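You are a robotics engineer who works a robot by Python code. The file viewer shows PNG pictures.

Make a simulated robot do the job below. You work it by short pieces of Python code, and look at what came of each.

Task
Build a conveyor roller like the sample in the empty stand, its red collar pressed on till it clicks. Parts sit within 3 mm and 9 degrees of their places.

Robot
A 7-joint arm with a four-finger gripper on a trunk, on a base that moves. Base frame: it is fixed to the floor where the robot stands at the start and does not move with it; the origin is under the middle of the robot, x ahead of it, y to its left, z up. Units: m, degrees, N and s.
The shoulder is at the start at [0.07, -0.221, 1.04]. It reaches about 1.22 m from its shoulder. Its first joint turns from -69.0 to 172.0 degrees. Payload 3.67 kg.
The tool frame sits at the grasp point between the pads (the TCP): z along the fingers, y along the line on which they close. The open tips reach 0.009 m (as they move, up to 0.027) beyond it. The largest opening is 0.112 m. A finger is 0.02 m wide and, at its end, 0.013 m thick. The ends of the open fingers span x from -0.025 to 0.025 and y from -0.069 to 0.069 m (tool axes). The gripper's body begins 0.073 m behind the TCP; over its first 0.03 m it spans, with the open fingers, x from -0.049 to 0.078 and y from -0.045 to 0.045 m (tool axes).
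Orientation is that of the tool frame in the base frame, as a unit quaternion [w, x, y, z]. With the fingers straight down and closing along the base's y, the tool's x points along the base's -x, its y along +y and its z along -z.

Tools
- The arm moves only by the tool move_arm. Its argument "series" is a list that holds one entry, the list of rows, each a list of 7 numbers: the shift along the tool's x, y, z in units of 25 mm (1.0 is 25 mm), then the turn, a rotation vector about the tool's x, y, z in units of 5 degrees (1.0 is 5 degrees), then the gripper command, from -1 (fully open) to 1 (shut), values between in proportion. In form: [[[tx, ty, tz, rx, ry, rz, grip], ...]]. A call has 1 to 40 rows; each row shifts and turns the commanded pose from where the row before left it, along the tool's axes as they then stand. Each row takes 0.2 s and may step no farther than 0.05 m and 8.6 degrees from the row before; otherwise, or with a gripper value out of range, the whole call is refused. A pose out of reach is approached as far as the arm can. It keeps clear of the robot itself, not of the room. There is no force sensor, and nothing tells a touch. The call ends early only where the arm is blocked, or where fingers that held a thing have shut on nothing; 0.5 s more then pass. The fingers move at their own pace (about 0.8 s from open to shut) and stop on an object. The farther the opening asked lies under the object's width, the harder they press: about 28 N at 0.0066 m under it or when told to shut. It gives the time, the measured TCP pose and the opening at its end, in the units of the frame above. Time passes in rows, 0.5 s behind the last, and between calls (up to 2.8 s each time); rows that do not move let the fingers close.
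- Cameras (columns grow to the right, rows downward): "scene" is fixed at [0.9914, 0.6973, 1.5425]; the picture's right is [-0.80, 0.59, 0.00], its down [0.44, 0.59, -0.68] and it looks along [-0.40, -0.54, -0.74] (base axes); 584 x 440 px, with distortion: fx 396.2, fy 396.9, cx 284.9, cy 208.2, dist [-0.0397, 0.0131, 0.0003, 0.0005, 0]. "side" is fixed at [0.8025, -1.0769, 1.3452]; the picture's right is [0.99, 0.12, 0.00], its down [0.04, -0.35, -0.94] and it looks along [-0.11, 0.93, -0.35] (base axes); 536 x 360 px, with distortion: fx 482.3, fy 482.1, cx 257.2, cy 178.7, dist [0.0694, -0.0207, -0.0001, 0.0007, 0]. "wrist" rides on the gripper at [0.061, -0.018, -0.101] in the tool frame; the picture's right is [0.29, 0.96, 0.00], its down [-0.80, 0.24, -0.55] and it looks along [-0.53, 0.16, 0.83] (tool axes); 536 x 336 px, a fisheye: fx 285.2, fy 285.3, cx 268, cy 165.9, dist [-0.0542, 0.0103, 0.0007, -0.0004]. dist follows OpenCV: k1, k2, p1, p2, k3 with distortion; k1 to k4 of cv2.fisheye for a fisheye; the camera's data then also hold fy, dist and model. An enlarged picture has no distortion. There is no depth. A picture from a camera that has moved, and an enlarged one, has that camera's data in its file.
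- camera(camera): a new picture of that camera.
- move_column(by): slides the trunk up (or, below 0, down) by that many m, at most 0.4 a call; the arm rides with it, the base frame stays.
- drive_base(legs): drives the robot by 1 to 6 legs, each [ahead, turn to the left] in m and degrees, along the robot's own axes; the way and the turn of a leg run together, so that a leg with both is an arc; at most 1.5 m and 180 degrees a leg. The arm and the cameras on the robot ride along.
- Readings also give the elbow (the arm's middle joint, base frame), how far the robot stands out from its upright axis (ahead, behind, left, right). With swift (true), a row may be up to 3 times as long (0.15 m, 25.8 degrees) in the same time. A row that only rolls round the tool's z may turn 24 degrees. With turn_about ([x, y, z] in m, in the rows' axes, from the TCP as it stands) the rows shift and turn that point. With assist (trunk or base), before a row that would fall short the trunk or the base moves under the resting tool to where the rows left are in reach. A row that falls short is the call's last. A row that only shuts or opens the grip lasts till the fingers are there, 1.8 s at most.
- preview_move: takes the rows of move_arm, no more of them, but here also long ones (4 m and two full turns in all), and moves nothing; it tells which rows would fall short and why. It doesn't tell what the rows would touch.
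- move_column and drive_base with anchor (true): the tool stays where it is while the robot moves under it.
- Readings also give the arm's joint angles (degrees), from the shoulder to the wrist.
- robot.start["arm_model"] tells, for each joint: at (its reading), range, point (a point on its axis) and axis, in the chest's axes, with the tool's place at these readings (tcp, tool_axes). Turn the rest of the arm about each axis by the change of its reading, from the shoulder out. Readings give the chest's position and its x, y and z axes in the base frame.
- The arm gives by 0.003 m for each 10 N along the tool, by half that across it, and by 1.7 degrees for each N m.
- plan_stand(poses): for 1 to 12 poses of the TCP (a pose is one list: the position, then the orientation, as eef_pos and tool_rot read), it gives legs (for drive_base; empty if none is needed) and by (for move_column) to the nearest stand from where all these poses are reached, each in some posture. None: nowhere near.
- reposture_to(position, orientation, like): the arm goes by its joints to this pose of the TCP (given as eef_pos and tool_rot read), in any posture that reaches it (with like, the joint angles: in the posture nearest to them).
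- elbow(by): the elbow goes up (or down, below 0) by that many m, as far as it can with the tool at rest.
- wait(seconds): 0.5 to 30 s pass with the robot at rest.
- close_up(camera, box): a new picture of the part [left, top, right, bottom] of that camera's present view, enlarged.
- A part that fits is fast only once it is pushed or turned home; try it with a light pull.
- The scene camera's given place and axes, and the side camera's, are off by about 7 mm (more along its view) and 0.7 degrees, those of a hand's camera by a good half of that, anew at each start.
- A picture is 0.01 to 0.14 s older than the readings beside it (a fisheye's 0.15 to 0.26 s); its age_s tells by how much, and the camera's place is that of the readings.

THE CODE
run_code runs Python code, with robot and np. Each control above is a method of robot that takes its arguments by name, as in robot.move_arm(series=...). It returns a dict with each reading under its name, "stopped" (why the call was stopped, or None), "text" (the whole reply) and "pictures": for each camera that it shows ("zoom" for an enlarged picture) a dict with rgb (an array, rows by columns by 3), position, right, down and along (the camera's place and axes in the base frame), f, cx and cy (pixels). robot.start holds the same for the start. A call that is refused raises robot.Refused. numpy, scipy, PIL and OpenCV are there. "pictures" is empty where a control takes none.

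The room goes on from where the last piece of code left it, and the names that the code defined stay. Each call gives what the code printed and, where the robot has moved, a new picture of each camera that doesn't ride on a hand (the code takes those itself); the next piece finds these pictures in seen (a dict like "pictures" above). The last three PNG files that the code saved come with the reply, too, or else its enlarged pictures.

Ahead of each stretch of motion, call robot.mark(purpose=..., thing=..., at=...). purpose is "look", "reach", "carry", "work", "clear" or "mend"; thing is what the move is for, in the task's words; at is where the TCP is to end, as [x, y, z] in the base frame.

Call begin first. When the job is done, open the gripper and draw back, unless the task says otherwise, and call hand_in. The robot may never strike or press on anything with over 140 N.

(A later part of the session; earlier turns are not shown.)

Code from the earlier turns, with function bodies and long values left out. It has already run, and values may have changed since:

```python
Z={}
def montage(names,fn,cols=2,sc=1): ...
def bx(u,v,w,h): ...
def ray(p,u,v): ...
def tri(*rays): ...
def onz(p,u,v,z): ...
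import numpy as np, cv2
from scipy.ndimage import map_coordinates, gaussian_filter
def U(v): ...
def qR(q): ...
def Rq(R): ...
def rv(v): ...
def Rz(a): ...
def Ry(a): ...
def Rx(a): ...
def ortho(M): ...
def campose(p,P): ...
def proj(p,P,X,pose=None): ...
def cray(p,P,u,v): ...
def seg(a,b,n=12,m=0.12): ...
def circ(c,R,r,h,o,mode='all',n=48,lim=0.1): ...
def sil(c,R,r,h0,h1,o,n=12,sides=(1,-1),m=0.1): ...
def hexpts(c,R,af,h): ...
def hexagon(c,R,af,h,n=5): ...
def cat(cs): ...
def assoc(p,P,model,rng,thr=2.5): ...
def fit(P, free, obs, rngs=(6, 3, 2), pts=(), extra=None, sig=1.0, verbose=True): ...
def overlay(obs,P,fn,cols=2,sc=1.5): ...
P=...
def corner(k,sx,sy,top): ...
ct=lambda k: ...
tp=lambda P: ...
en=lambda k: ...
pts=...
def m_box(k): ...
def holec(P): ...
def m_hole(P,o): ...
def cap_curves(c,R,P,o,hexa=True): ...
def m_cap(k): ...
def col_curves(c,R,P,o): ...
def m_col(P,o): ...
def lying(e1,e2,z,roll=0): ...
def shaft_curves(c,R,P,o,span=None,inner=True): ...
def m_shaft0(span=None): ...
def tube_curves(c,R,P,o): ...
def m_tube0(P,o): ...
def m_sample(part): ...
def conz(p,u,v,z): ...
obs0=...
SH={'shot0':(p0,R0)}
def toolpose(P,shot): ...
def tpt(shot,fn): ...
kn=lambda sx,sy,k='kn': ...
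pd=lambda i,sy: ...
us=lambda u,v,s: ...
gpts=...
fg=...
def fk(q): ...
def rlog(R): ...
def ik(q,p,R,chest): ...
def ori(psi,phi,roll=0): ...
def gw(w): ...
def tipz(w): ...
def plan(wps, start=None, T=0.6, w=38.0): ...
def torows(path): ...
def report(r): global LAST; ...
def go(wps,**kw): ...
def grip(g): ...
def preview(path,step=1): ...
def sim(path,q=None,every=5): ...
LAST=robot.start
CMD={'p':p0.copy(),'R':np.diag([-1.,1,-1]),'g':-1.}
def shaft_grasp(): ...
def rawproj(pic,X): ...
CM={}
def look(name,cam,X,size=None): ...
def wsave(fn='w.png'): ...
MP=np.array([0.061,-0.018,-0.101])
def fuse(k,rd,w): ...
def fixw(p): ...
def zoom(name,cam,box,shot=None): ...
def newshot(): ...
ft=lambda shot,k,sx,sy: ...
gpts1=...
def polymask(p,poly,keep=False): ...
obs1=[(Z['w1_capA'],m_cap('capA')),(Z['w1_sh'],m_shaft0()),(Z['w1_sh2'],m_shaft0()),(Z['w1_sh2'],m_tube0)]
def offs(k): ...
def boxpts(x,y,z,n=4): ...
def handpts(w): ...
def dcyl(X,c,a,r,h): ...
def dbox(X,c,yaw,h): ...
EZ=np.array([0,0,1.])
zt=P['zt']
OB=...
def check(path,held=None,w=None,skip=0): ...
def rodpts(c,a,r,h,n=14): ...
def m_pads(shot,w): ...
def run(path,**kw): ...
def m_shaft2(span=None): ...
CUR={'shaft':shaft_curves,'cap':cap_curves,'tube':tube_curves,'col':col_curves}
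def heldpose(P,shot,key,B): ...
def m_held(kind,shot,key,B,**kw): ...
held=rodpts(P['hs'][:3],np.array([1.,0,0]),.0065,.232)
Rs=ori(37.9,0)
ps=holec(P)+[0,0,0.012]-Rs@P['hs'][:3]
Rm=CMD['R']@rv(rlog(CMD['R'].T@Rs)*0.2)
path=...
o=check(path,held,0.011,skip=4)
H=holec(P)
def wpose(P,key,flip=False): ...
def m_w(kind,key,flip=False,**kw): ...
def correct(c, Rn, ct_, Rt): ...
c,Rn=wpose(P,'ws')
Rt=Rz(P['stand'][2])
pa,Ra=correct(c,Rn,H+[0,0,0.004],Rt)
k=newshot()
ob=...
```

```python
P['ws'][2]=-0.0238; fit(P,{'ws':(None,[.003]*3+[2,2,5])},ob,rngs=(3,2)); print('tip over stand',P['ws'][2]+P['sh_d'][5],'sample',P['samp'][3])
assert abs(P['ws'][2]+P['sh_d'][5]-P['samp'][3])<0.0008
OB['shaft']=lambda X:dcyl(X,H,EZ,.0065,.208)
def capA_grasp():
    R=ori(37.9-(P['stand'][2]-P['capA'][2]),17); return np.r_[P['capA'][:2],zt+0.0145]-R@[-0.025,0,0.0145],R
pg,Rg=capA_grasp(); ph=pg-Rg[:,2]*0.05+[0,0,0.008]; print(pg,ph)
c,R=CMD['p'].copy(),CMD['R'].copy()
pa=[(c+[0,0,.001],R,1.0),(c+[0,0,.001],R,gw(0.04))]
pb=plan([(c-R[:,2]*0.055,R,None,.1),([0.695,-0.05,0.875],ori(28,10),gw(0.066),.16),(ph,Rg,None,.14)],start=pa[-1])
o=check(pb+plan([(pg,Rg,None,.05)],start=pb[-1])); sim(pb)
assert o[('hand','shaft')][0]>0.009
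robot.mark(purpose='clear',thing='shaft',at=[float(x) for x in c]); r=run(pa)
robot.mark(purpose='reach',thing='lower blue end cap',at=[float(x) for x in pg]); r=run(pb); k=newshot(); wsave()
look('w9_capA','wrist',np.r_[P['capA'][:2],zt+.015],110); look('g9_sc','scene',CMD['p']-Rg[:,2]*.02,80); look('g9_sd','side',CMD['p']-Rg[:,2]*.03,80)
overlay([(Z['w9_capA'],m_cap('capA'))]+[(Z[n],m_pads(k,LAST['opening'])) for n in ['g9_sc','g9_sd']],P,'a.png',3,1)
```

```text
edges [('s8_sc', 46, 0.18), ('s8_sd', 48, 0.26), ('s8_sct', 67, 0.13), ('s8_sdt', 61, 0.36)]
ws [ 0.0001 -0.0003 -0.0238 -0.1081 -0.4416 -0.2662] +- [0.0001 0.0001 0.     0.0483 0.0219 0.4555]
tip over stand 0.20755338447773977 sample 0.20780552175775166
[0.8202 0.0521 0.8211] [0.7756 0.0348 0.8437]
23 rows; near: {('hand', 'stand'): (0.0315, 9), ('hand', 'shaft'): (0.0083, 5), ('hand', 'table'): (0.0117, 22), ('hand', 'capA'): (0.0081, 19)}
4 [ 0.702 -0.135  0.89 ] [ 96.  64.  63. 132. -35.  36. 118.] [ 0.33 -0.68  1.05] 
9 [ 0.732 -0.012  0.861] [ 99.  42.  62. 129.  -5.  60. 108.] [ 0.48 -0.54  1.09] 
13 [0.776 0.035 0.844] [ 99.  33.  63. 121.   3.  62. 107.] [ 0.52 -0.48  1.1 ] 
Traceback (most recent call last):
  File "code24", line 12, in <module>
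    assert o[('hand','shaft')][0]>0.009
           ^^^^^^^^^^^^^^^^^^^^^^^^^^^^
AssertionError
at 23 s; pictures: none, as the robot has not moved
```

```python
pb=plan([(c-R[:,2]*0.065,R,None,.09),([0.68,-0.05,0.875],ori(28,10),gw(0.066),.14),(ph,Rg,None,.14)],start=pa[-1])
o=check(pb+plan([(pg,Rg,None,.05)],start=pb[-1]))
assert o[('hand','shaft')][0]>0.011
robot.mark(purpose='clear',thing='shaft',at=[float(x) for x in c]); r=run(pa)
robot.mark(purpose='reach',thing='lower blue end cap',at=[float(x) for x in pg]); r=run(pb); k=newshot(); wsave()
look('w9_capA','wrist',np.r_[P['capA'][:2],zt+.015],110); look('g9_sc','scene',CMD['p']-Rg[:,2]*.02,80); look('g9_sd','side',CMD['p']-Rg[:,2]*.03,80)
overlay([(Z['w9_capA'],m_cap('capA'))]+[(Z[n],m_pads(k,LAST['opening'])) for n in ['g9_sc','g9_sd']],P,'a.png',3,1)
```

```text
25 rows; near: {('hand', 'stand'): (0.0318, 11), ('hand', 'shaft'): (0.013, 1), ('hand', 'table'): (0.0117, 24), ('hand', 'capA'): (0.0081, 21)}
2 rows t 23.6 stopped None pos [0.7439, -0.1255, 0.896] err mm [0.3 0.2 1. ] rot err [0.16 0.16 0.08] open 0.04
   q [93.6, 61.5, 66.7, 125.6, -41.3, 31.8, 124.7] elbow [0.3478, -0.6615, 1.0421] chest [0.0001, -0.0015, 1.0415]
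16 rows t 27.4 stopped None pos [0.7769, 0.0366, 0.8437] err mm [1.3 1.8 0. ] rot err [0.12 0.08 0.17] open 0.065
   q [99.2, 33.3, 63.0, 121.1, 2.9, 61.5, 107.2] elbow [0.5192, -0.4803, 1.0974] chest [0.0002, -0.0013, 1.0416]
shot9 minus cmd (read, fk, cam): (array([1.3, 1.8, 0. ]), array([0.12, 0.08, 0.17])) (array([1.3, 0.3, 1.4]), array([0.16, 0.04, 0.11])) (array([3.7, 1.3, 2.3]), array([0.15, 0.04, 0.26]))
at 27 s; pictures: scene, side, w.png, a.png
```

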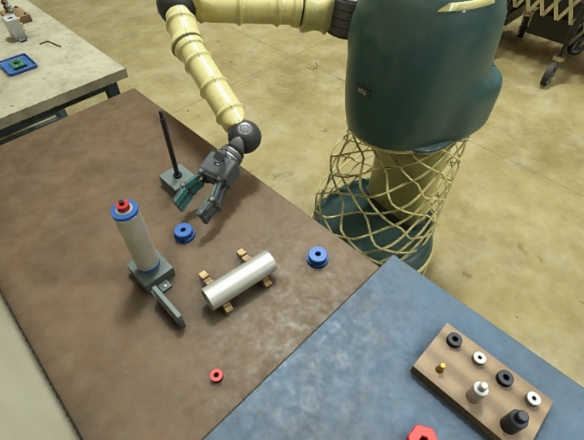

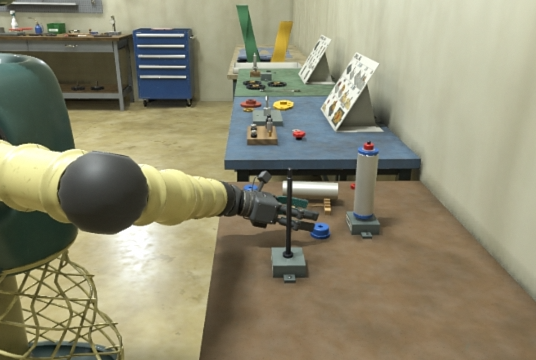

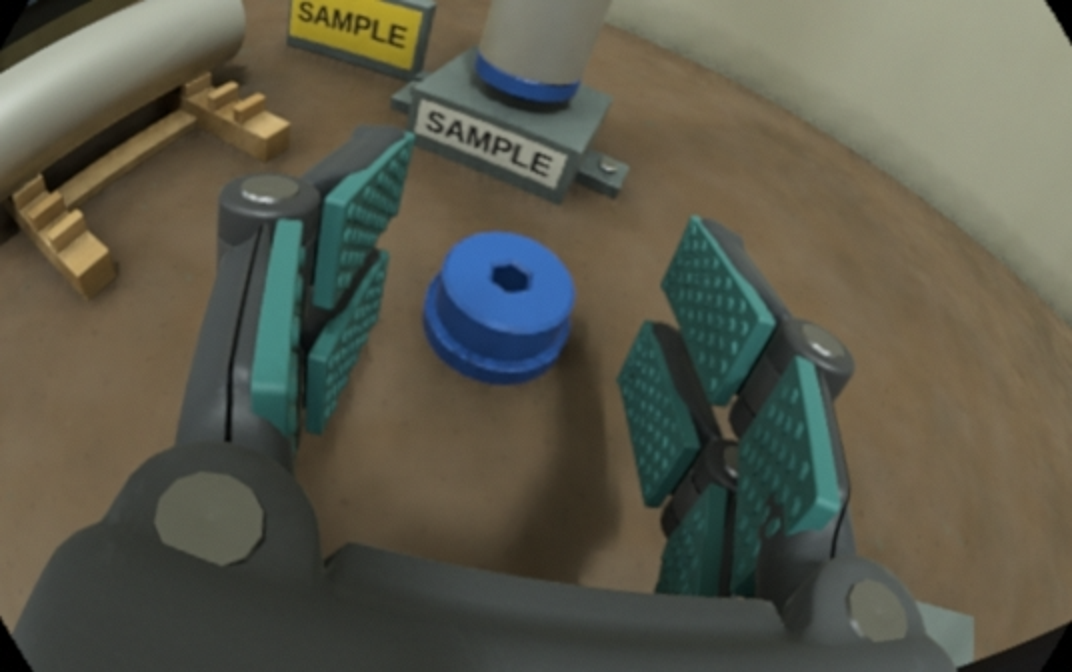

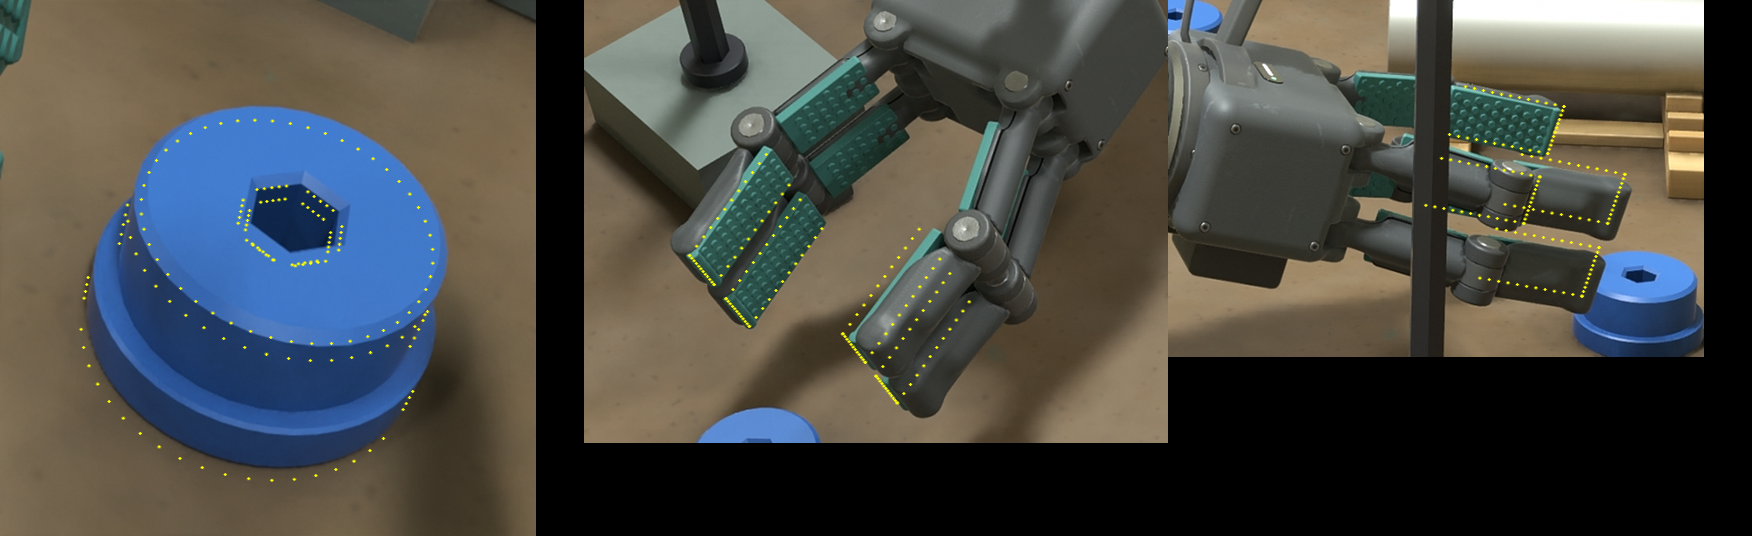

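```python
P.update({'disc_r':0.0046,'scr_r':0.002})
def knuck(P,w):
    b=P['bp']; L=np.linalg.norm((P['kn']-b)[1:]); y=P['kn'][1]-0.056+w/2; return np.array([P['kn'][0],y,b[2]+np.sqrt(L*L-(y-b[1])**2)])
def m_hand(shot,use=('kn','bp','scr','scr2')):
    def f(P,o):
        p,R=toolpose(P,shot); v=U(R.T@(o-p)); sx,sy=np.sign(v[0]),np.sign(v[1]); out=[]
        for key in use:
            if key in('kn','bp'):
                c=knuck(P,P['w_'+shot]) if key=='kn' else P['bp']
                for s in(1,-1):
                    X,T,vi=circ(p+R@(c*[sx,s,1]),R[:,[1,2,0]],P['disc_r'],0,o,n=16); out.append((X,T,vi&(abs(v[0])>0.3)))
            else:
                for s in(1,-1):
                    X,T,vi=circ(p+R@(P[key]*[s,sy,1]),R[:,[2,0,1]],P['scr_r'],0,o,n=8); out.append((X,T,vi&(abs(v[1])>0.5)))
        return out
    return f
P['w_shot9']=0.065; SL=[.0015]*3+[.15]*3
kq=lambda shot,sx,sy:tpt(shot,lambda P:knuck(P,P['w_'+shot])*[sx,sy,1])
g9=[(Z['g9_sc'],kq('shot9',1,1),(166,127)),(Z['g9_sc'],kq('shot9',1,-1),(383,229)),(Z['g9_sc'],ft('shot9','bp',1,1),(299,20)),(Z['g9_sc'],ft('shot9','bp',1,-1),(431,80)),
    (Z['g9_sd'],ft('shot9','scr',1,1),(177,149)),(Z['g9_sd'],ft('shot9','scr',-1,1),(146,246)),(Z['g9_sd'],ft('shot9','scr2',1,1),(68,128)),(Z['g9_sd'],ft('shot9','scr2',-1,1),(36,227))]
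fit(P,{'shot9':(0,SL),'w_shot9':(None,.002)},[],rngs=(1,),pts=g9); print('by fixed cams',offs('shot9')[0],rlog(offs('shot9')[1]))
look('w9_s','wrist',np.r_[P['sstand'][:2],zt+.03],120); look('w9_b1','wrist',CMD['p']+CMD['R']@(P['bp']*[1,-1,1]),90); look('w9_b2','wrist',CMD['p']+CMD['R']@(P['bp']*[1,1,1]),70)
obs9=[(Z['w9_capA'],m_cap('capA')),(Z['w9_s'],m_box('sstand')),(Z['w9_s'],m_sample('bot')),(Z['g9_sc'],m_hand('shot9')),(Z['g9_sd'],m_hand('shot9')),(Z['w9_b1'],m_hand('shot9',('bp',))),(Z['w9_b2'],m_hand('shot9',('bp',)))]
overlay(obs9,P,'a.png',3,1)
```

```text
edges []
pts [2.  1.1 2.  0.4 0.9 0.3 0.6 0.9]
shot9 [-0.0011  0.     -0.0018 -0.0032  0.1566  0.1118] +- [0.0002 0.0002 0.0002 0.1389 0.1319 0.1155]
w_shot9 0.0649 +- [0.0005]
by fixed cams [ 0.0009  0.0013 -0.0007] [0.1428 0.2046 0.3005]
at 27 s; pictures: a.png
```

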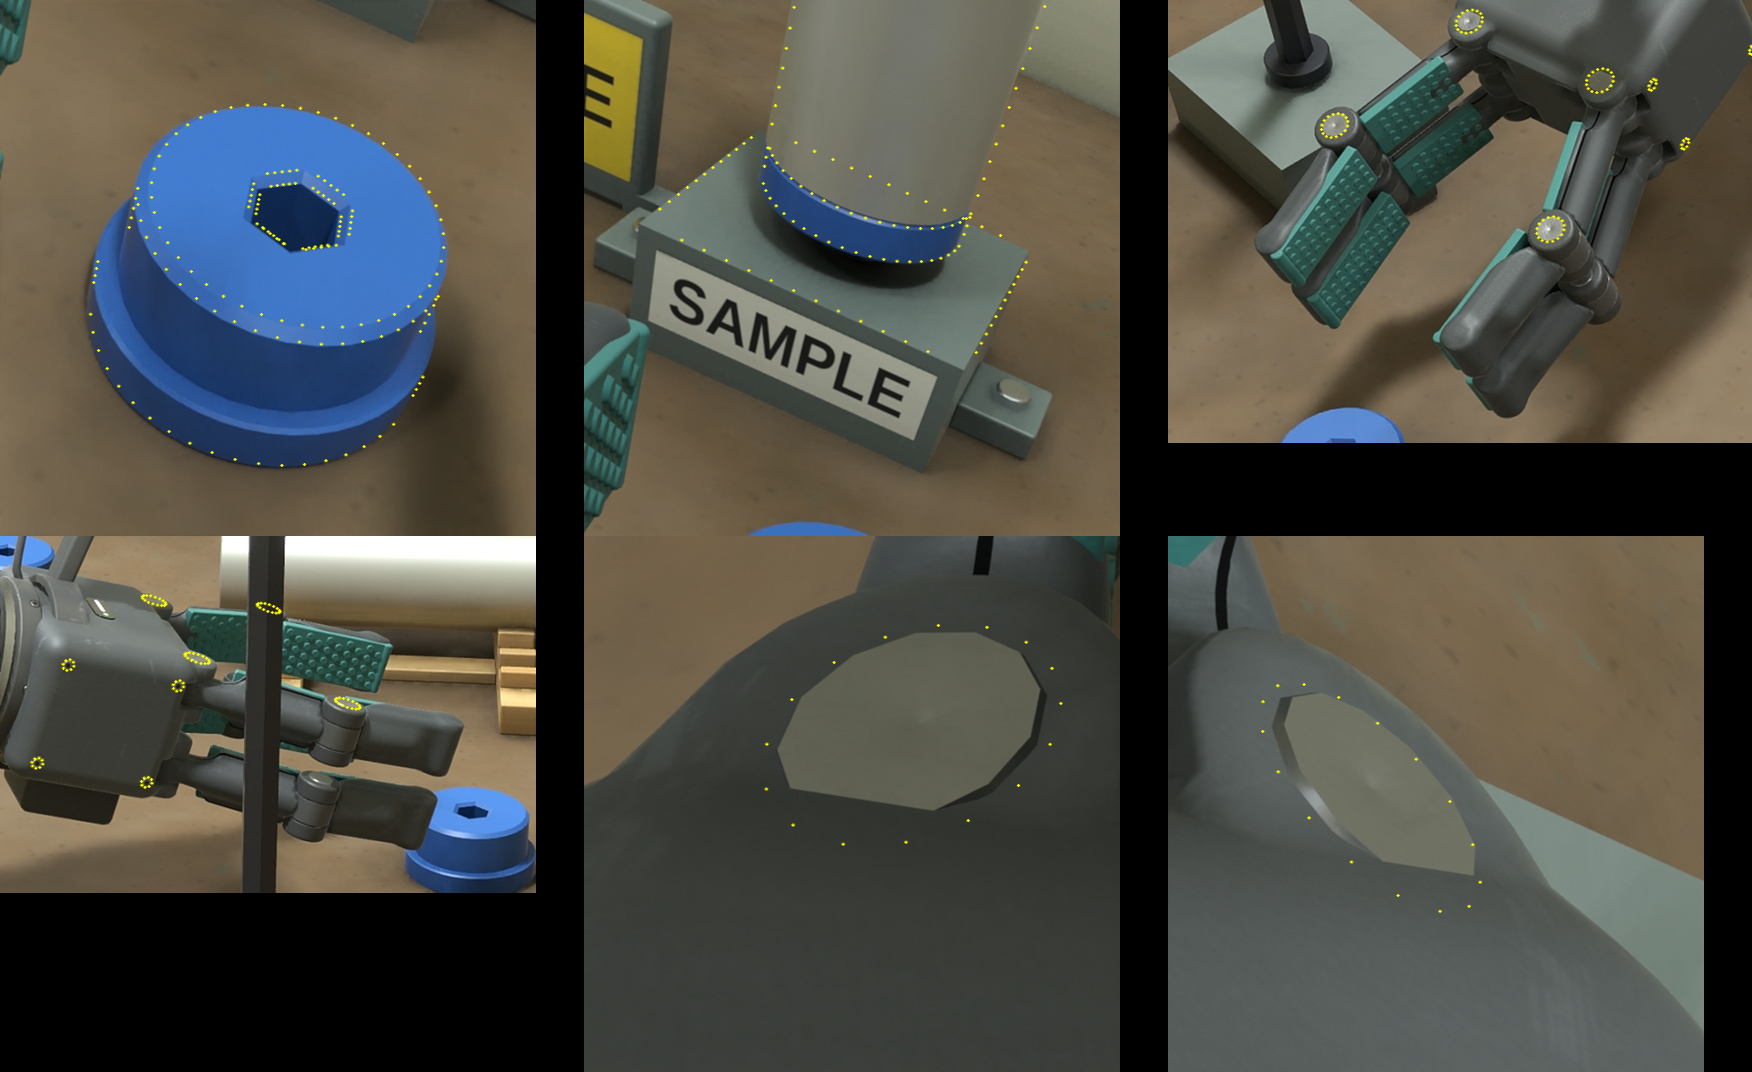

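```python
P['disc_r']=0.0042
obs9=obs9[:3]
fit(P,{'shot9':(0,SL)},obs9,rngs=(6,3),pts=g9,verbose=False)
fg.update({'shot0':(0,[.001]*3+[.12]*3),'shot1':(0,[.001]*3+[.12]*3),'shot9':(0,[.001]*3+[.12]*3),'w_shot9':(None,.001)})
Pold=dict(P); fit(P,fg,obs0+obs1+obs9,rngs=(2,2),pts=gpts+gpts1+pts[17:26]+g9)
zt=P['zt']; H=holec(P)
for k_ in ['shot1','shot9']: print(k_,offs(k_)[0],rlog(offs(k_)[1]))
look('s9_sc','scene',H+[0,0,.04]); look('s9_sd','side',H+[0,0,.04]); look('s9_sct','scene',H+[0,0,.17]); look('s9_sdt','side',H+[0,0,.17])
ob=[(Z[n],m_w('shaft','ws',span=[(0.024,1)])) for n in ['s9_sc','s9_sd','s9_sct','s9_sdt']]
fit(P,{'ws':(None,[.003]*3+[2,2,5])},ob,rngs=(6,3,2)); overlay(ob,P,'a.png',2,1)
```

```text
edges [('sc_stand', 48, 0.17), ('sd_stand', 48, 0.15), ('w0_b', 48, 0.07), ('sc_stand', 60, 0.71), ('sd_stand', 60, 0.59), ('sc_capA', 168, 0.14), ('sd_capA', 171, 0.15), ('sc_capB', 170, 0.13), ('sd_capB', 170, 0.14), ('w0_c', 162, 0.14), ('sc_col', 101, 0.55), ('sc_sh1', 109, 0.29), ('sc_sh2', 88, 0.22), ('sd_sh1', 113, 0.31), ('sd_sh2', 87, 0.24), ('sc_sh1', 41, 0.2), ('sc_sh2', 67, 0.21), ('sd_sh1', 52, 0.42), ('sd_sh2', 55, 0.27), ('sc_top', 197, 0.23), ('sd_top', 181, 0.36), ('sc_bot', 70, 0.53), ('sd_bot', 62, 0.14), ('w1_capA', 157, 0.15), ('w1_sh', 40, 0.29), ('w1_sh2', 54, 0.27), ('w1_sh2', 9, 0.04), ('w9_capA', 157, 0.21), ('w9_s', 39, 0.07), ('w9_s', 66, 0.2)]
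pts [1.8 0.2 1.1 0.5 0.8 0.9 2.2 2.3 1.4 0.6 0.6 1.8 1.2 0.8 1.3 0.6 3.  0.2 0.9 1.2 3.6 0.5 1.9 2.4 1.  1.8 0.7 0.7 0.7 0.9 0.7 0.5 0.3 1.  0.9 1.2 0.6
 0.3 1.5 1.3 0.9 1.  1.7 1.2 1.2 1.3 2.1 2.4 1.6 1.1 0.5 0.8 0.4 0.4 0.7]
cam_scene [-0.0015 -0.0012  0.0104  0.1669 -0.1586  0.2384] +- [0.001  0.0007 0.0013 0.0214 0.0466 0.0447]
cam_side [ 0.0027 -0.0034  0.0077  0.0461 -0.2936 -0.1324] +- [0.0014 0.0007 0.0018 0.018  0.0572 0.0251]
cam_wrist [ 0.0022  0.0004  0.0045  0.7411 -0.1882 -0.2168] +- [0.0001 0.0002 0.0004 0.0489 0.046  0.032 ]
shot0 [-0.0005  0.0004  0.0001  0.0229 -0.0818 -0.0235] +- [0.0007 0.0007 0.0006 0.0408 0.0499 0.062 ]
zt 0.7792 +- [0.0007]
stand [ 0.7547 -0.1184  7.9135] +- [0.0007 0.0007 0.1316]
sstand [0.9355 0.1091 7.9268] +- [0.0007 0.0007 0.1284]
stand_d [0.0702 0.0802 0.03  ] +- [0.0001 0.0001 0.0001]
kn [ 0.0263  0.0695 -0.0398] +- [0.0001 0.0001 0.0004]
bp [ 0.0264  0.0281 -0.078 ] +- [0.0002 0.0002 0.0004]
pad [0.0252 0.0048 0.0565 0.0087] +- [0.0001 0.0001 0.0001 0.0004]
cap_d [0.025  0.0084 0.0217 0.0251 0.0015 0.0139 0.0115 0.0013] +- [0.     0.0001 0.     0.0001 0.     0.     0.     0.    ]
capA [ 0.8269  0.0543 -8.8183] +- [0.0006 0.0006 0.6056]
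capB [0.6129 0.3031 7.4765] +- [0.0006 0.0006 0.9966]
col [0.934 0.397] +- [0.0007 0.0007]
shaft [ 0.6763  0.2085  0.0195  0.8764 -0.1946] +- [0.0006 0.0006 0.0001 0.0628 0.312 ]
sh_d [0.0111 0.025  0.0065 0.012  0.2115 0.2315 0.0044] +- [0.     0.0001 0.0001 0.0001 0.0003 0.0003 0.    ]
tube [0.7157 0.2632 0.039  0.8833] +- [0.0006 0.0006 0.0001 0.076 ]
tube_d [0.0251 0.0223 0.1597] +- [0.     0.     0.0002]
samp [0.0082 0.1866 0.1867 0.2078] +- [0.0001 0.0003 0.0003 0.0003]
shot1 [ 0.0011 -0.0001  0.0012 -0.0226 -0.0162  0.0262] +- [0.0006 0.0006 0.0006 0.0526 0.0497 0.0637]
scr [ 0.019   0.0407 -0.087 ] +- [0.0001 0.0002 0.0004]
scr2 [ 0.0192  0.041  -0.1292] +- [0.0002 0.0003 0.0005]
kn1 [ 0.0261  0.0237 -0.0217] +- [0.0001 0.0001 0.0004]
shot9 [-0.0004  0.     -0.0011 -0.0254  0.024  -0.027 ] +- [0.0006 0.0006 0.0006 0.0534 0.0542 0.0702]
w_shot9 0.0648 +- [0.0005]
shot1 [ 0.0005 -0.0011 -0.0003] [0.0989 0.1803 0.0548]
shot9 [0.0018 0.0011 0.0002] [0.1204 0.0719 0.1619]
edges [('s9_sc', 87, 0.13), ('s9_sd', 67, 0.23), ('s9_sct', 77, 0.13), ('s9_sdt', 66, 0.39)]
ws [-0.0001 -0.0002 -0.0238  0.0263 -0.0126 -0.3592] +- [0.0001 0.0001 0.0001 0.0501 0.0218 0.3366]
at 27 s; pictures: a.png
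```

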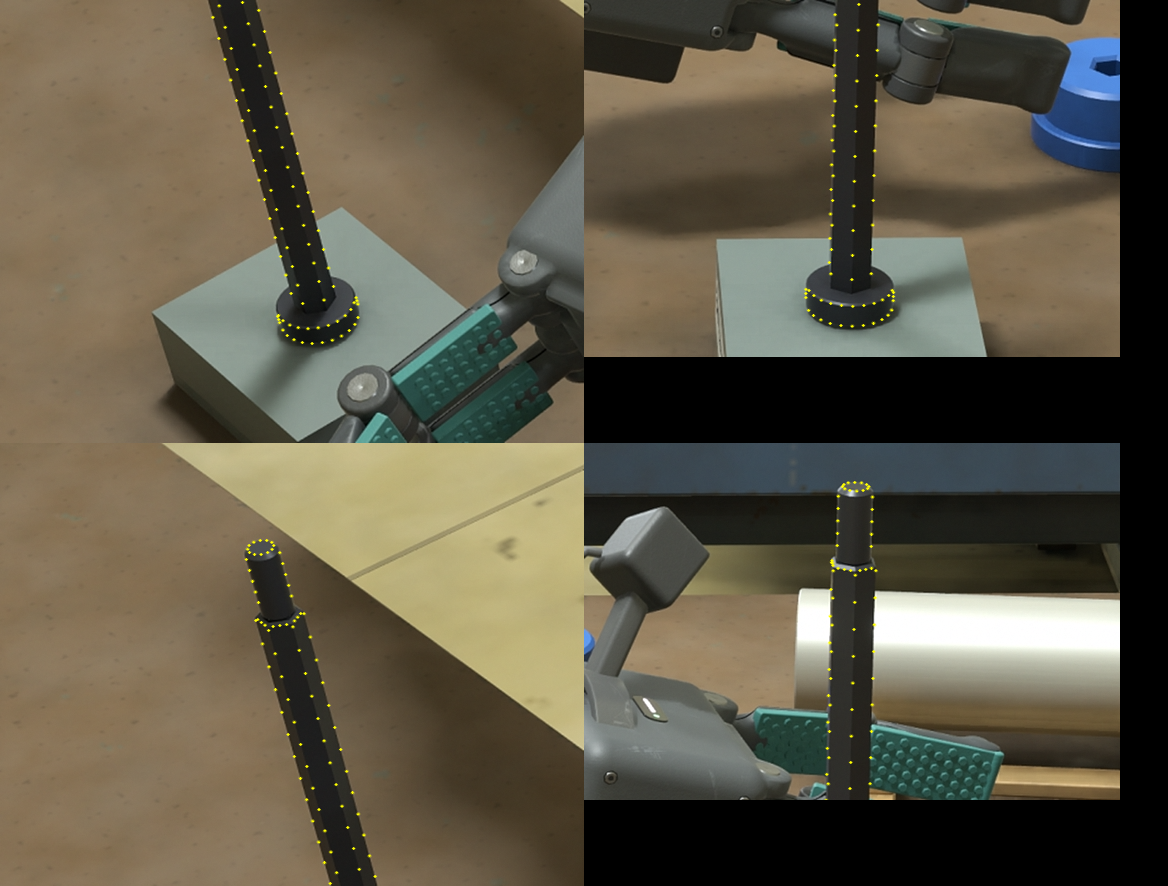

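```python
dp,dR=offs('shot9'); pg,Rg=capA_grasp(); pg=pg-[0,0,.0002]
robot.mark(purpose='reach',thing='lower blue end cap',at=[float(x) for x in pg])
path=plan([(pg-dp,dR.T@Rg,gw(0.058),0.06)]); path+=[path[-1],(path[-1][0],path[-1][1],gw(0.036))]
r=run(path); k=newshot(); P['w_'+k]=LAST['opening']
C=np.r_[P['capA'][:2],zt+.015]
look('w10','wrist',C,150); look('g10_sc','scene',CMD['p']-Rg[:,2]*.02,80); look('g10_sd','side',CMD['p']-Rg[:,2]*.04,80)
overlay([(Z[n],m_cap('capA')) for n in ['w10','g10_sc','g10_sd']],P,'a.png',3,1.1)
```

```text
10 rows t 29.8 stopped None pos [0.8198, 0.0509, 0.821] err mm [ 0.8  0.  -0.5] rot err [ 0.16 -0.05  0.07] open 0.0429
   q [96.9, 30.2, 63.2, 114.2, 1.7, 58.6, 107.7] elbow [0.5348, -0.4562, 1.0781] chest [0.0002, -0.0013, 1.0416]
shot10 minus cmd (read, fk, cam): (array([ 0.8,  0. , -0.5]), array([ 0.16, -0.05,  0.07])) (array([-0.2,  0.4,  0.6]), array([ 0.04, -0.17,  0.01])) (array([3.5, 1.8, 1.2]), array([ 0.31, -0.06,  0.07]))
at 30 s; pictures: scene, side, a.png
```

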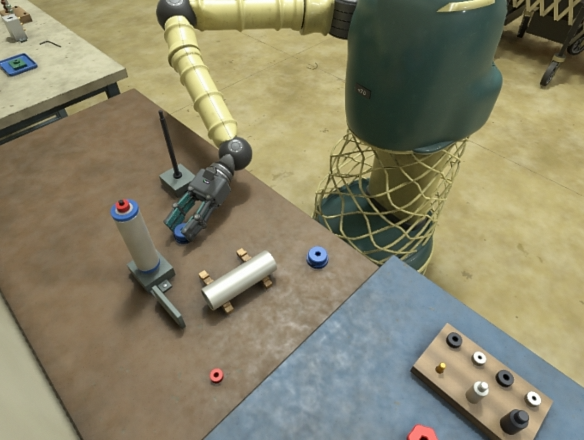

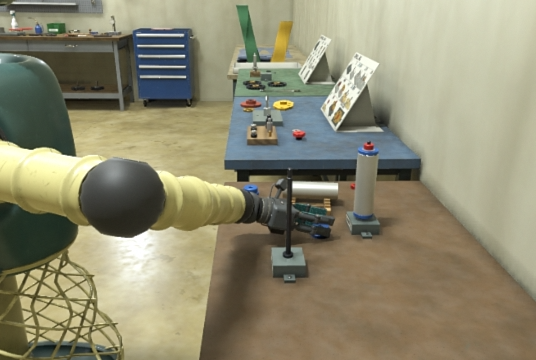

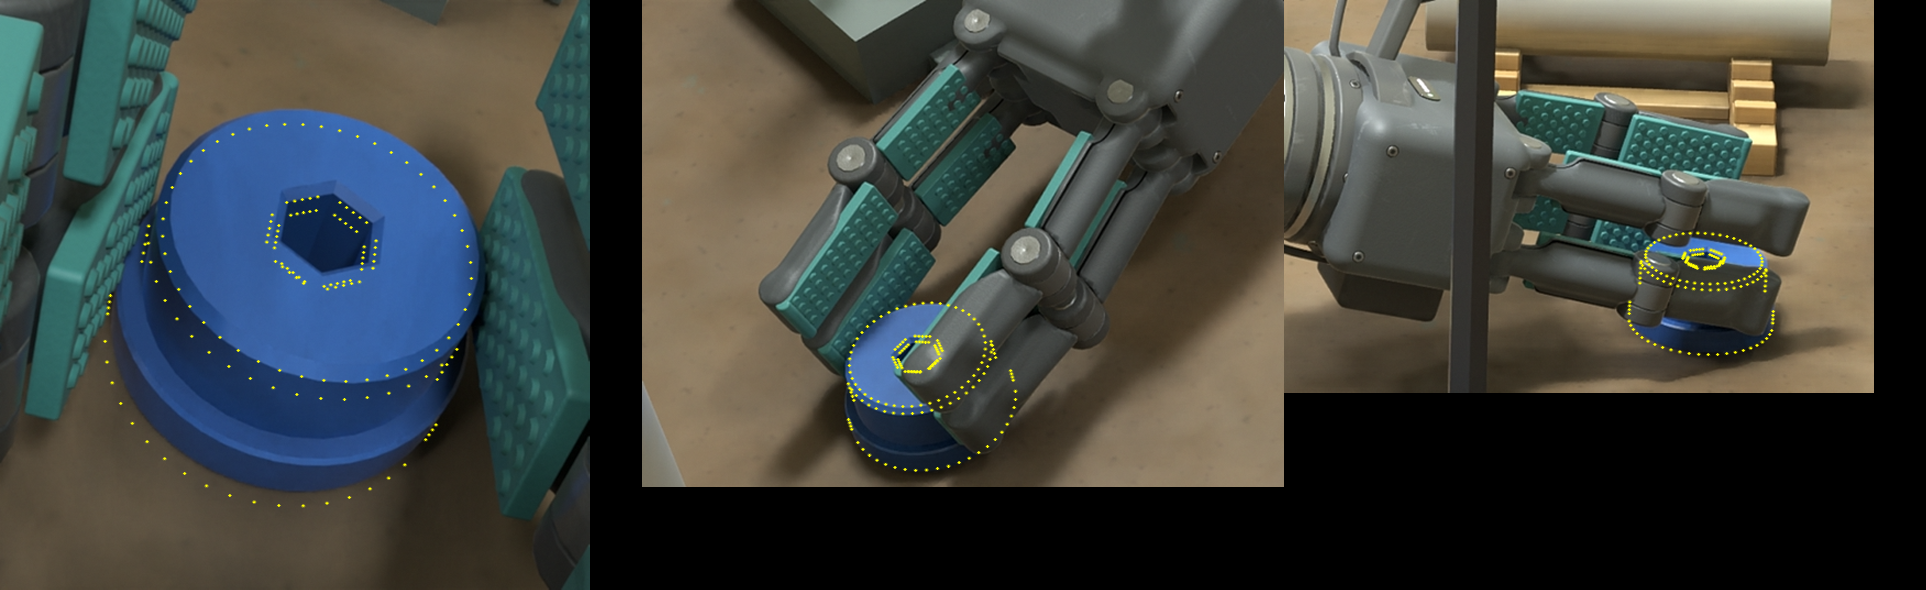

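```python
def initshot(k,dp,dR=np.eye(3)):
    # start the shot's correction at commanded pose + known offset
    p,R=SH[k]; pc,Rc=CM[k]; pt,Rt=pc+dp,dR@Rc; D=Rt@R.T; cam=p+R@MP
    P[k]=np.r_[pt-cam-D@(p-cam),rlog(D)]
def bluemask(p,grow=3):
    im=p['rgb'].astype(int); m=((im[...,2]>im[...,0]*1.35+5)&(im[...,2]>im[...,1]*1.2)).astype(np.uint8)
    cs,_=cv2.findContours(m,cv2.RETR_EXTERNAL,cv2.CHAIN_APPROX_NONE); cv2.drawContours(m,cs,-1,1,-1)
    p['mask']=cv2.dilate(m,np.ones((2*grow+1,)*2,np.uint8))>0
initshot('shot10',dp,dR)
BA=Rg.T@Rz(P['capA'][2]); P['hA']=np.r_[Rg.T@(np.r_[P['capA'][:2],zt]-pg),0,0,0]; print(P['hA'])
for n in ['w10','g10_sc','g10_sd']: bluemask(Z[n])
ob=[(Z[n],m_held('cap','shot10','hA',BA)) for n in ['w10','g10_sc','g10_sd']]+[({a:b for a,b in Z[n].items() if a!='mask'},m_hand('shot10')) for n in ['g10_sc','g10_sd']]
fit(P,{'shot10':(0,SL),'hA':(None,[.002]*3+[2,2,2]),'w_shot10':(None,.002)},ob,rngs=(5,3,2)); print(offs('shot10')[0],rlog(offs('shot10')[1]))
c,Rn=heldpose(P,'shot10','hA',BA); print(c,rlog(Rn))
overlay(ob,P,'a.png',3,1)
```

```text
[-0.0387  0.      0.0187  0.      0.      0.    ]
edges [('w10', 43, 0.59), ('g10_sc', 88, 0.15), ('g10_sd', 78, 0.26), ('g10_sc', 62, 0.62), ('g10_sd', 66, 0.96)]
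shot10 [ 0.0002  0.0012  0.0007 -0.0773  0.0856  0.0938] +- [0.0001 0.0001 0.0001 0.0813 0.085  0.0883]
hA [-0.0392  0.0003  0.0191  0.1945 -0.0739  0.1486] +- [0.0001 0.0001 0.0002 1.3626 0.2825 0.4695]
w_shot10 0.0438 +- [0.0003]
[0.0017 0.0021 0.0011] [ 0.1078 -0.0043  0.1445]
[0.8272 0.0551 0.7796] [ 0.1409  0.0756 -8.6931]
at 30 s; pictures: a.png
```

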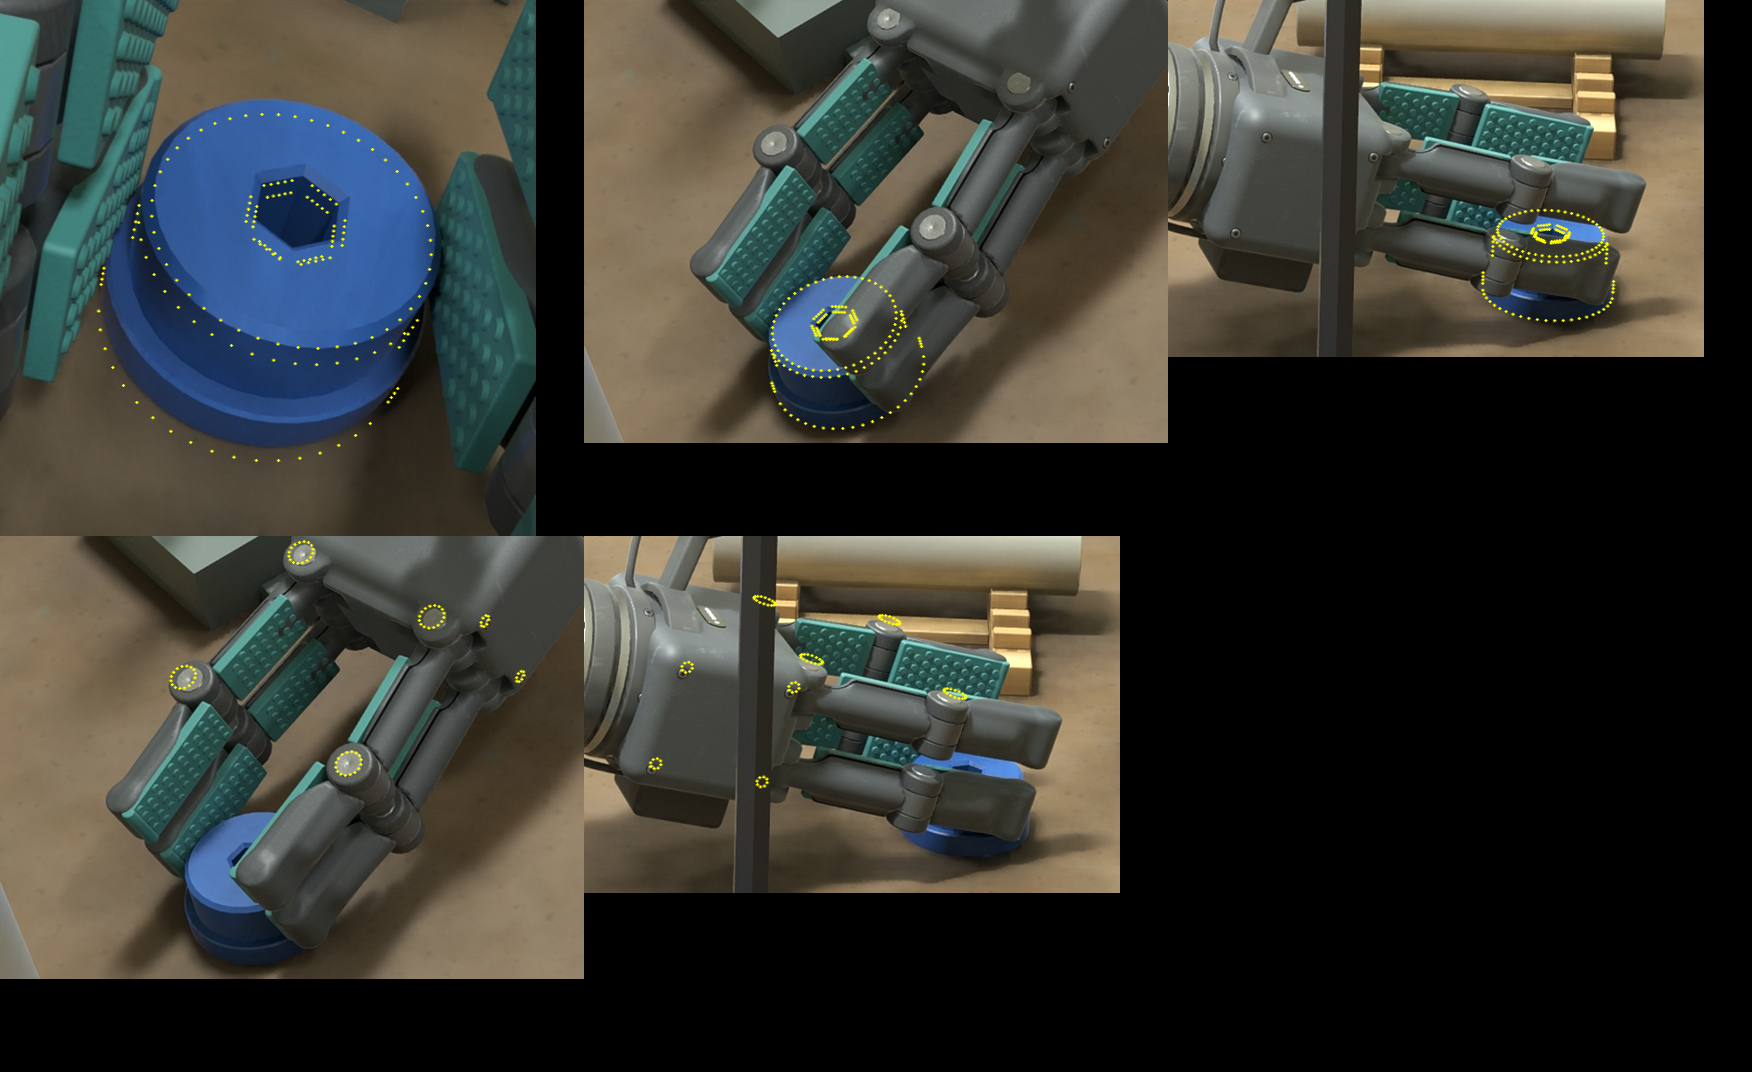

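```python
def coarse(p,m,rad=25):
    pose=campose(p,P); X,T,vis=cat(m(P,pose[0])); uv=proj(p,P,X,pose); t=proj(p,P,X+1e-4*T,pose)-uv; t/=np.linalg.norm(t,axis=1)[:,None]+1e-12
    Hh,W=p['rgb'].shape[:2]; vis=vis&(uv[:,0]>2)&(uv[:,0]<W-3)&(uv[:,1]>2)&(uv[:,1]<Hh-3); ix=np.where(vis)[0]; uv=uv[ix]; n=np.c_[-t[ix,1],t[ix,0]]
    im=p['rgb'].astype(np.float32); gx=gaussian_filter(im,(1,1,0),order=(0,1,0)); gy=gaussian_filter(im,(1,1,0),order=(1,0,0))
    d=np.arange(-rad,rad+1); u=np.clip(np.round(uv[:,0])[:,None,None]+d[None,None,:],0,W-1).astype(int); v=np.clip(np.round(uv[:,1])[:,None,None]+d[None,:,None],0,Hh-1).astype(int)
    a,b=gx[v,u],gy[v,u]; n0,n1=n[:,0,None,None,None],n[:,1,None,None,None]
    g=np.linalg.norm(a*n0+b*n1,axis=3); h=np.linalg.norm(-a*n1+b*n0,axis=3); s=((g-h)/(g+h+4)).mean(0)
    j,i=np.unravel_index(s.argmax(),s.shape); sh=np.array([d[i],d[j]])
    X0=X[ix].mean(0); fn=lambda Q:np.concatenate([c[0] for c in m(Q,campose(p,Q)[0])])[ix].mean(0)
    print(p['name'],'shift',sh,round(float(s.max()),2),end='; ')
    return (p,fn,proj(p,P,X0)[0]+sh)
def cfit(free,ob,rad=25,rngs=(4,2,2),**kw):
    free={k:(np.copy(P[k]) if m is None else m,s) for k,(m,s) in free.items()}
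    fit(P,free,[],rngs=(1,),pts=[coarse(p,m,rad if p['cam']=='wrist' else min(rad,12)) for p,m in ob],verbose=False); print()
    fit(P,free,ob,rngs=rngs,**kw)
def nomask(p): return {a:b for a,b in p.items() if a!='mask'}
P['hA'][3:]=0
cfit({'shot10':(0,SL),'hA':(None,[.002]*3+[1,1,2]),'w_shot10':(None,.002)},ob); print(offs('shot10')[0],rlog(offs('shot10')[1]))
c,Rn=heldpose(P,'shot10','hA',BA); print(c,rlog(Rn))
overlay(ob,P,'a.png',3,1)
```

```text
w10 shift [  4 -16] 0.65; g10_sc shift [0 0] 0.32; g10_sd shift [0 0] 0.18; g10_sc shift [5 2] 0.36; g10_sd shift [-3  5] 0.26; 
edges [('w10', 154, 0.21), ('g10_sc', 89, 0.19), ('g10_sd', 78, 0.23), ('g10_sc', 76, 0.56), ('g10_sd', 74, 0.76)]
shot10 [-0.0012  0.0007 -0.0013 -0.0148 -0.0092 -0.0559] +- [0.0001 0.0001 0.0001 0.0772 0.0665 0.0787]
hA [-0.037   0.0002  0.0199  0.2781 -0.1973  0.0614] +- [0.     0.0001 0.0001 0.6485 0.1138 0.2414]
w_shot10 0.0413 +- [0.0003]
[ 0.0004  0.0014 -0.0008] [ 0.1701 -0.0994 -0.0051]
[0.8272 0.0551 0.7796] [ 0.104   0.0716 -8.7373]
at 30 s; pictures: a.png
```

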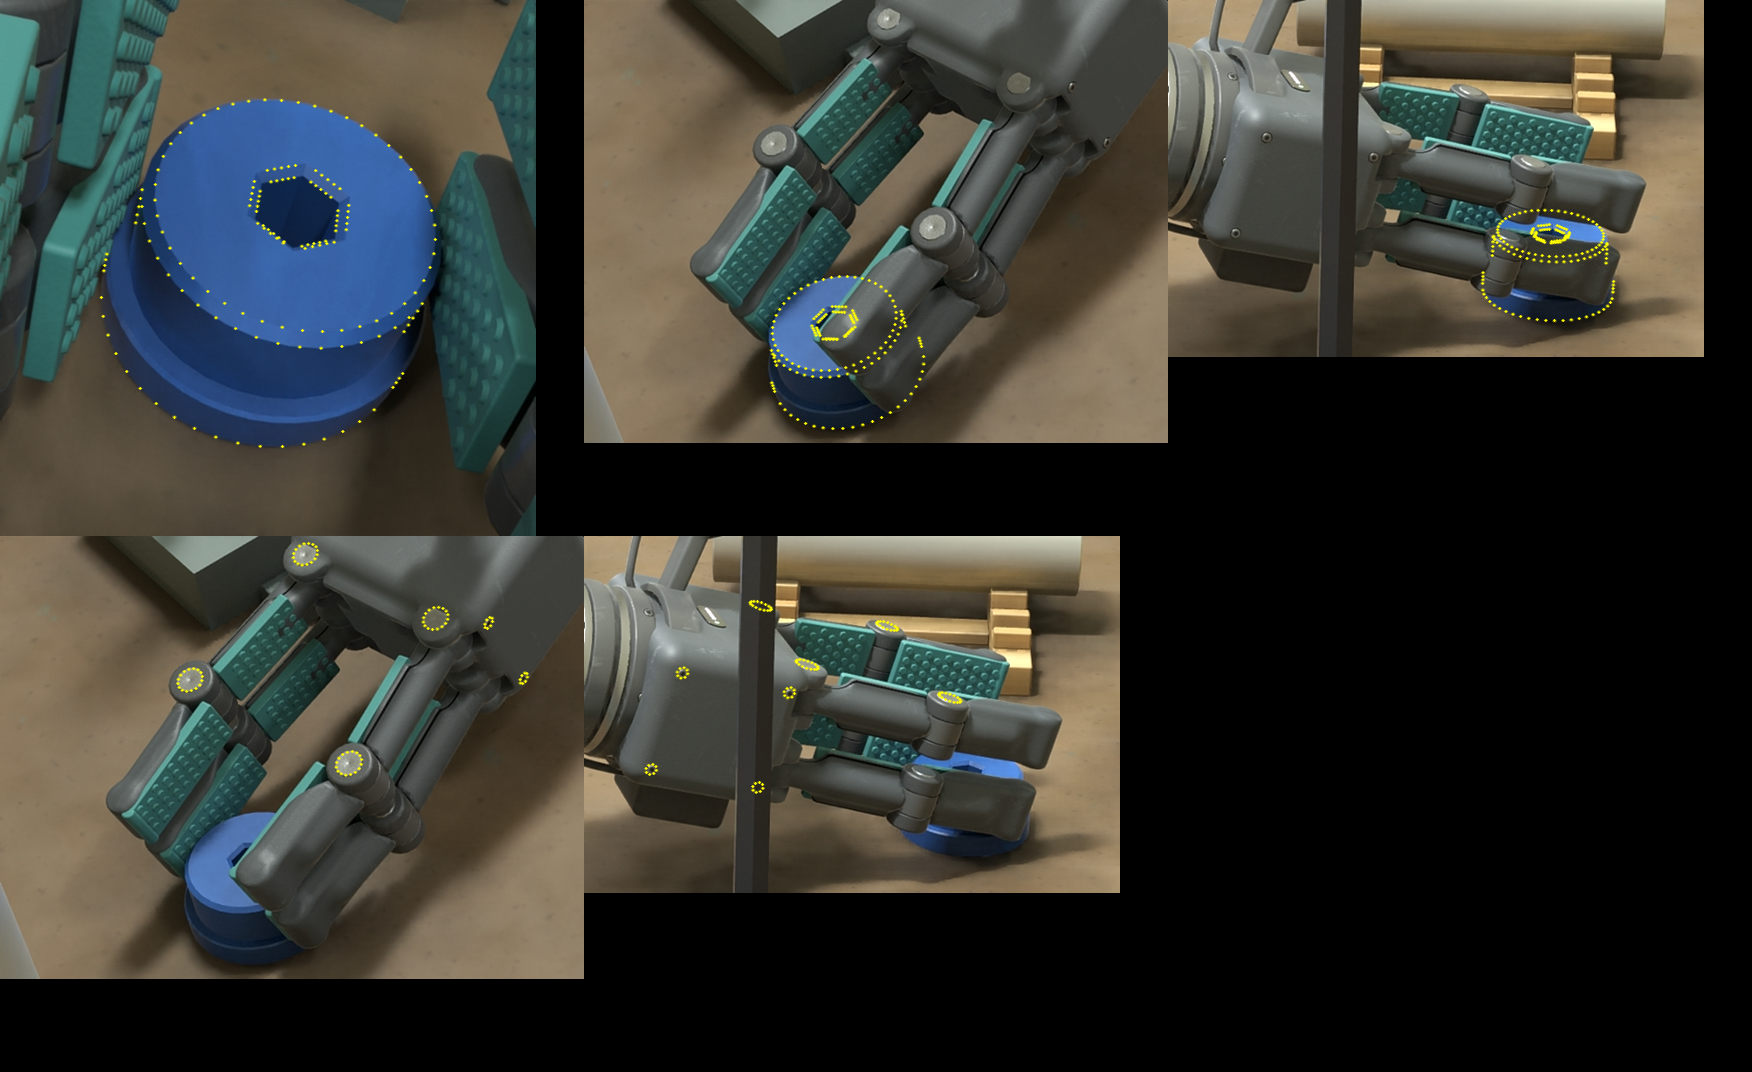

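```python
del OB['capA']
TIP=P['ws'][2]+P['sh_d'][5]; Rt=Rz(P['stand'][2]-0.3)
ph,Rh=correct(c,Rn,H+[0,0,TIP+0.008],Rt); c0=CMD['p'].copy()
held=rodpts(P['hA'][:3],BA[:,2],.025,.025,3)
path=plan([(c0+[0,0,0.02],CMD['R'],None,.06),([0.785,-0.015,ph[2]+0.012],Rz(-7)@Rh,None,.18),(ph+[0,0,0.012],Rh,None,.13),(ph,Rh,None,.04)])
o=check(path,held,0.043,skip=2); sim(path); assert all(d>0.007 for d,i in o.values())
robot.mark(purpose='carry',thing='lower blue end cap',at=[float(x) for x in ph-[0,0,TIP]])
r=run(path); k=newshot(); P['w_'+k]=0.0413; initshot(k,*offs('shot10'))
C=H+[0,0,TIP+0.01]
look('w11','wrist',C+[0,0,.005],170); look('g11_sc','scene',C-Rh[:,2]*.025+[0,0,.01],90); look('g11_sd','side',C-Rh[:,2]*.045,90); look('c11_sc','scene',C,66); look('c11_sd','side',C,66)
for n in ['c11_sc','c11_sd']: bluemask(Z[n])
ob=[(Z[n],m_held('cap',k,'hA',BA)) for n in ['w11','c11_sc','c11_sd']]+[(Z[n],m_hand(k)) for n in ['g11_sc','g11_sd']]
cfit({k:(0,SL),'hA':(None,[.001]*3+[1,1,1])},ob); print(offs(k)[0],rlog(offs(k)[1]))
c,Rn=heldpose(P,k,'hA',BA); print('cap rel tip',c-H-[0,0,TIP],rlog(Rn@Rt.T))
overlay(ob+[(Z[n],m_w('shaft','ws')) for n in ['w11','c11_sc','c11_sd']],P,'a.png',3,1)
```

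```text
18 rows; near: {('hand', 'table'): (0.0342, 2), ('held', 'table'): (0.0248, 2), ('held', 'sstand'): (0.0589, 2), ('hand', 'shaft'): (0.0238, 17), ('held', 'shaft'): (0.0188, 17)}
4 [0.811 0.035 0.9  ] [104.  34.  64. 118.   9.  54. 104.] [ 0.51 -0.49  1.14] 
9 [ 0.786 -0.015  1.059] [122.  43.  63. 122.  26.  40.  93.] [ 0.42 -0.55  1.24] 
14 [ 0.751 -0.117  1.075] [131.  56.  55. 126.  32.  24.  81.] [ 0.32 -0.64  1.23] 
17 [ 0.748 -0.125  1.067] [130.  58.  54. 126.  32.  23.  80.] [ 0.32 -0.65  1.22] 
18 rows t 33.9 stopped None pos [0.7488, -0.121, 1.0682] err mm [0.8 3.7 1.4] rot err [ 0.07 -0.03 -0.07] open 0.0429
   q [130.2, 57.3, 54.4, 126.3, 31.4, 23.2, 80.9] elbow [0.3192, -0.6436, 1.2255] chest [0.0003, -0.0014, 1.0412]
shot11 minus cmd (read, fk, cam): (array([0.8, 3.7, 1.4]), array([ 0.07, -0.03, -0.07])) (array([0.5, 1.9, 1.1]), array([ 0.1 , -0.03, -0.13])) (array([3.5, 2.7, 2.4]), array([ 0.2 , -0.03, -0.16]))
w11 shift [-1 -1] 0.67; c11_sc shift [-2 -4] 0.58; c11_sd shift [ 0 -6] 0.15; g11_sc shift [-2 -4] 0.57; g11_sd shift [ 1 -6] 0.46; 
edges [('w11', 158, 0.19), ('c11_sc', 128, 0.17), ('c11_sd', 36, 0.39), ('g11_sc', 40, 0.45), ('g11_sd', 24, 0.42)]
shot11 [-0.0008 -0.0011 -0.0008 -0.0725  0.1317 -0.0123] +- [0.0001 0.0002 0.0001 0.0715 0.082  0.079 ]
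hA [-0.037  -0.      0.02    0.3299 -0.1814  0.0297] +- [0.0001 0.0001 0.0001 0.6732 0.106  0.2341]
[0.0008 0.0015 0.0007] [ 0.0582  0.1011 -0.1348]
cap rel tip [0.0007 0.0002 0.0094] [-0.1353  0.1269 -0.071 ]
at 34 s; pictures: scene, side, a.png
```

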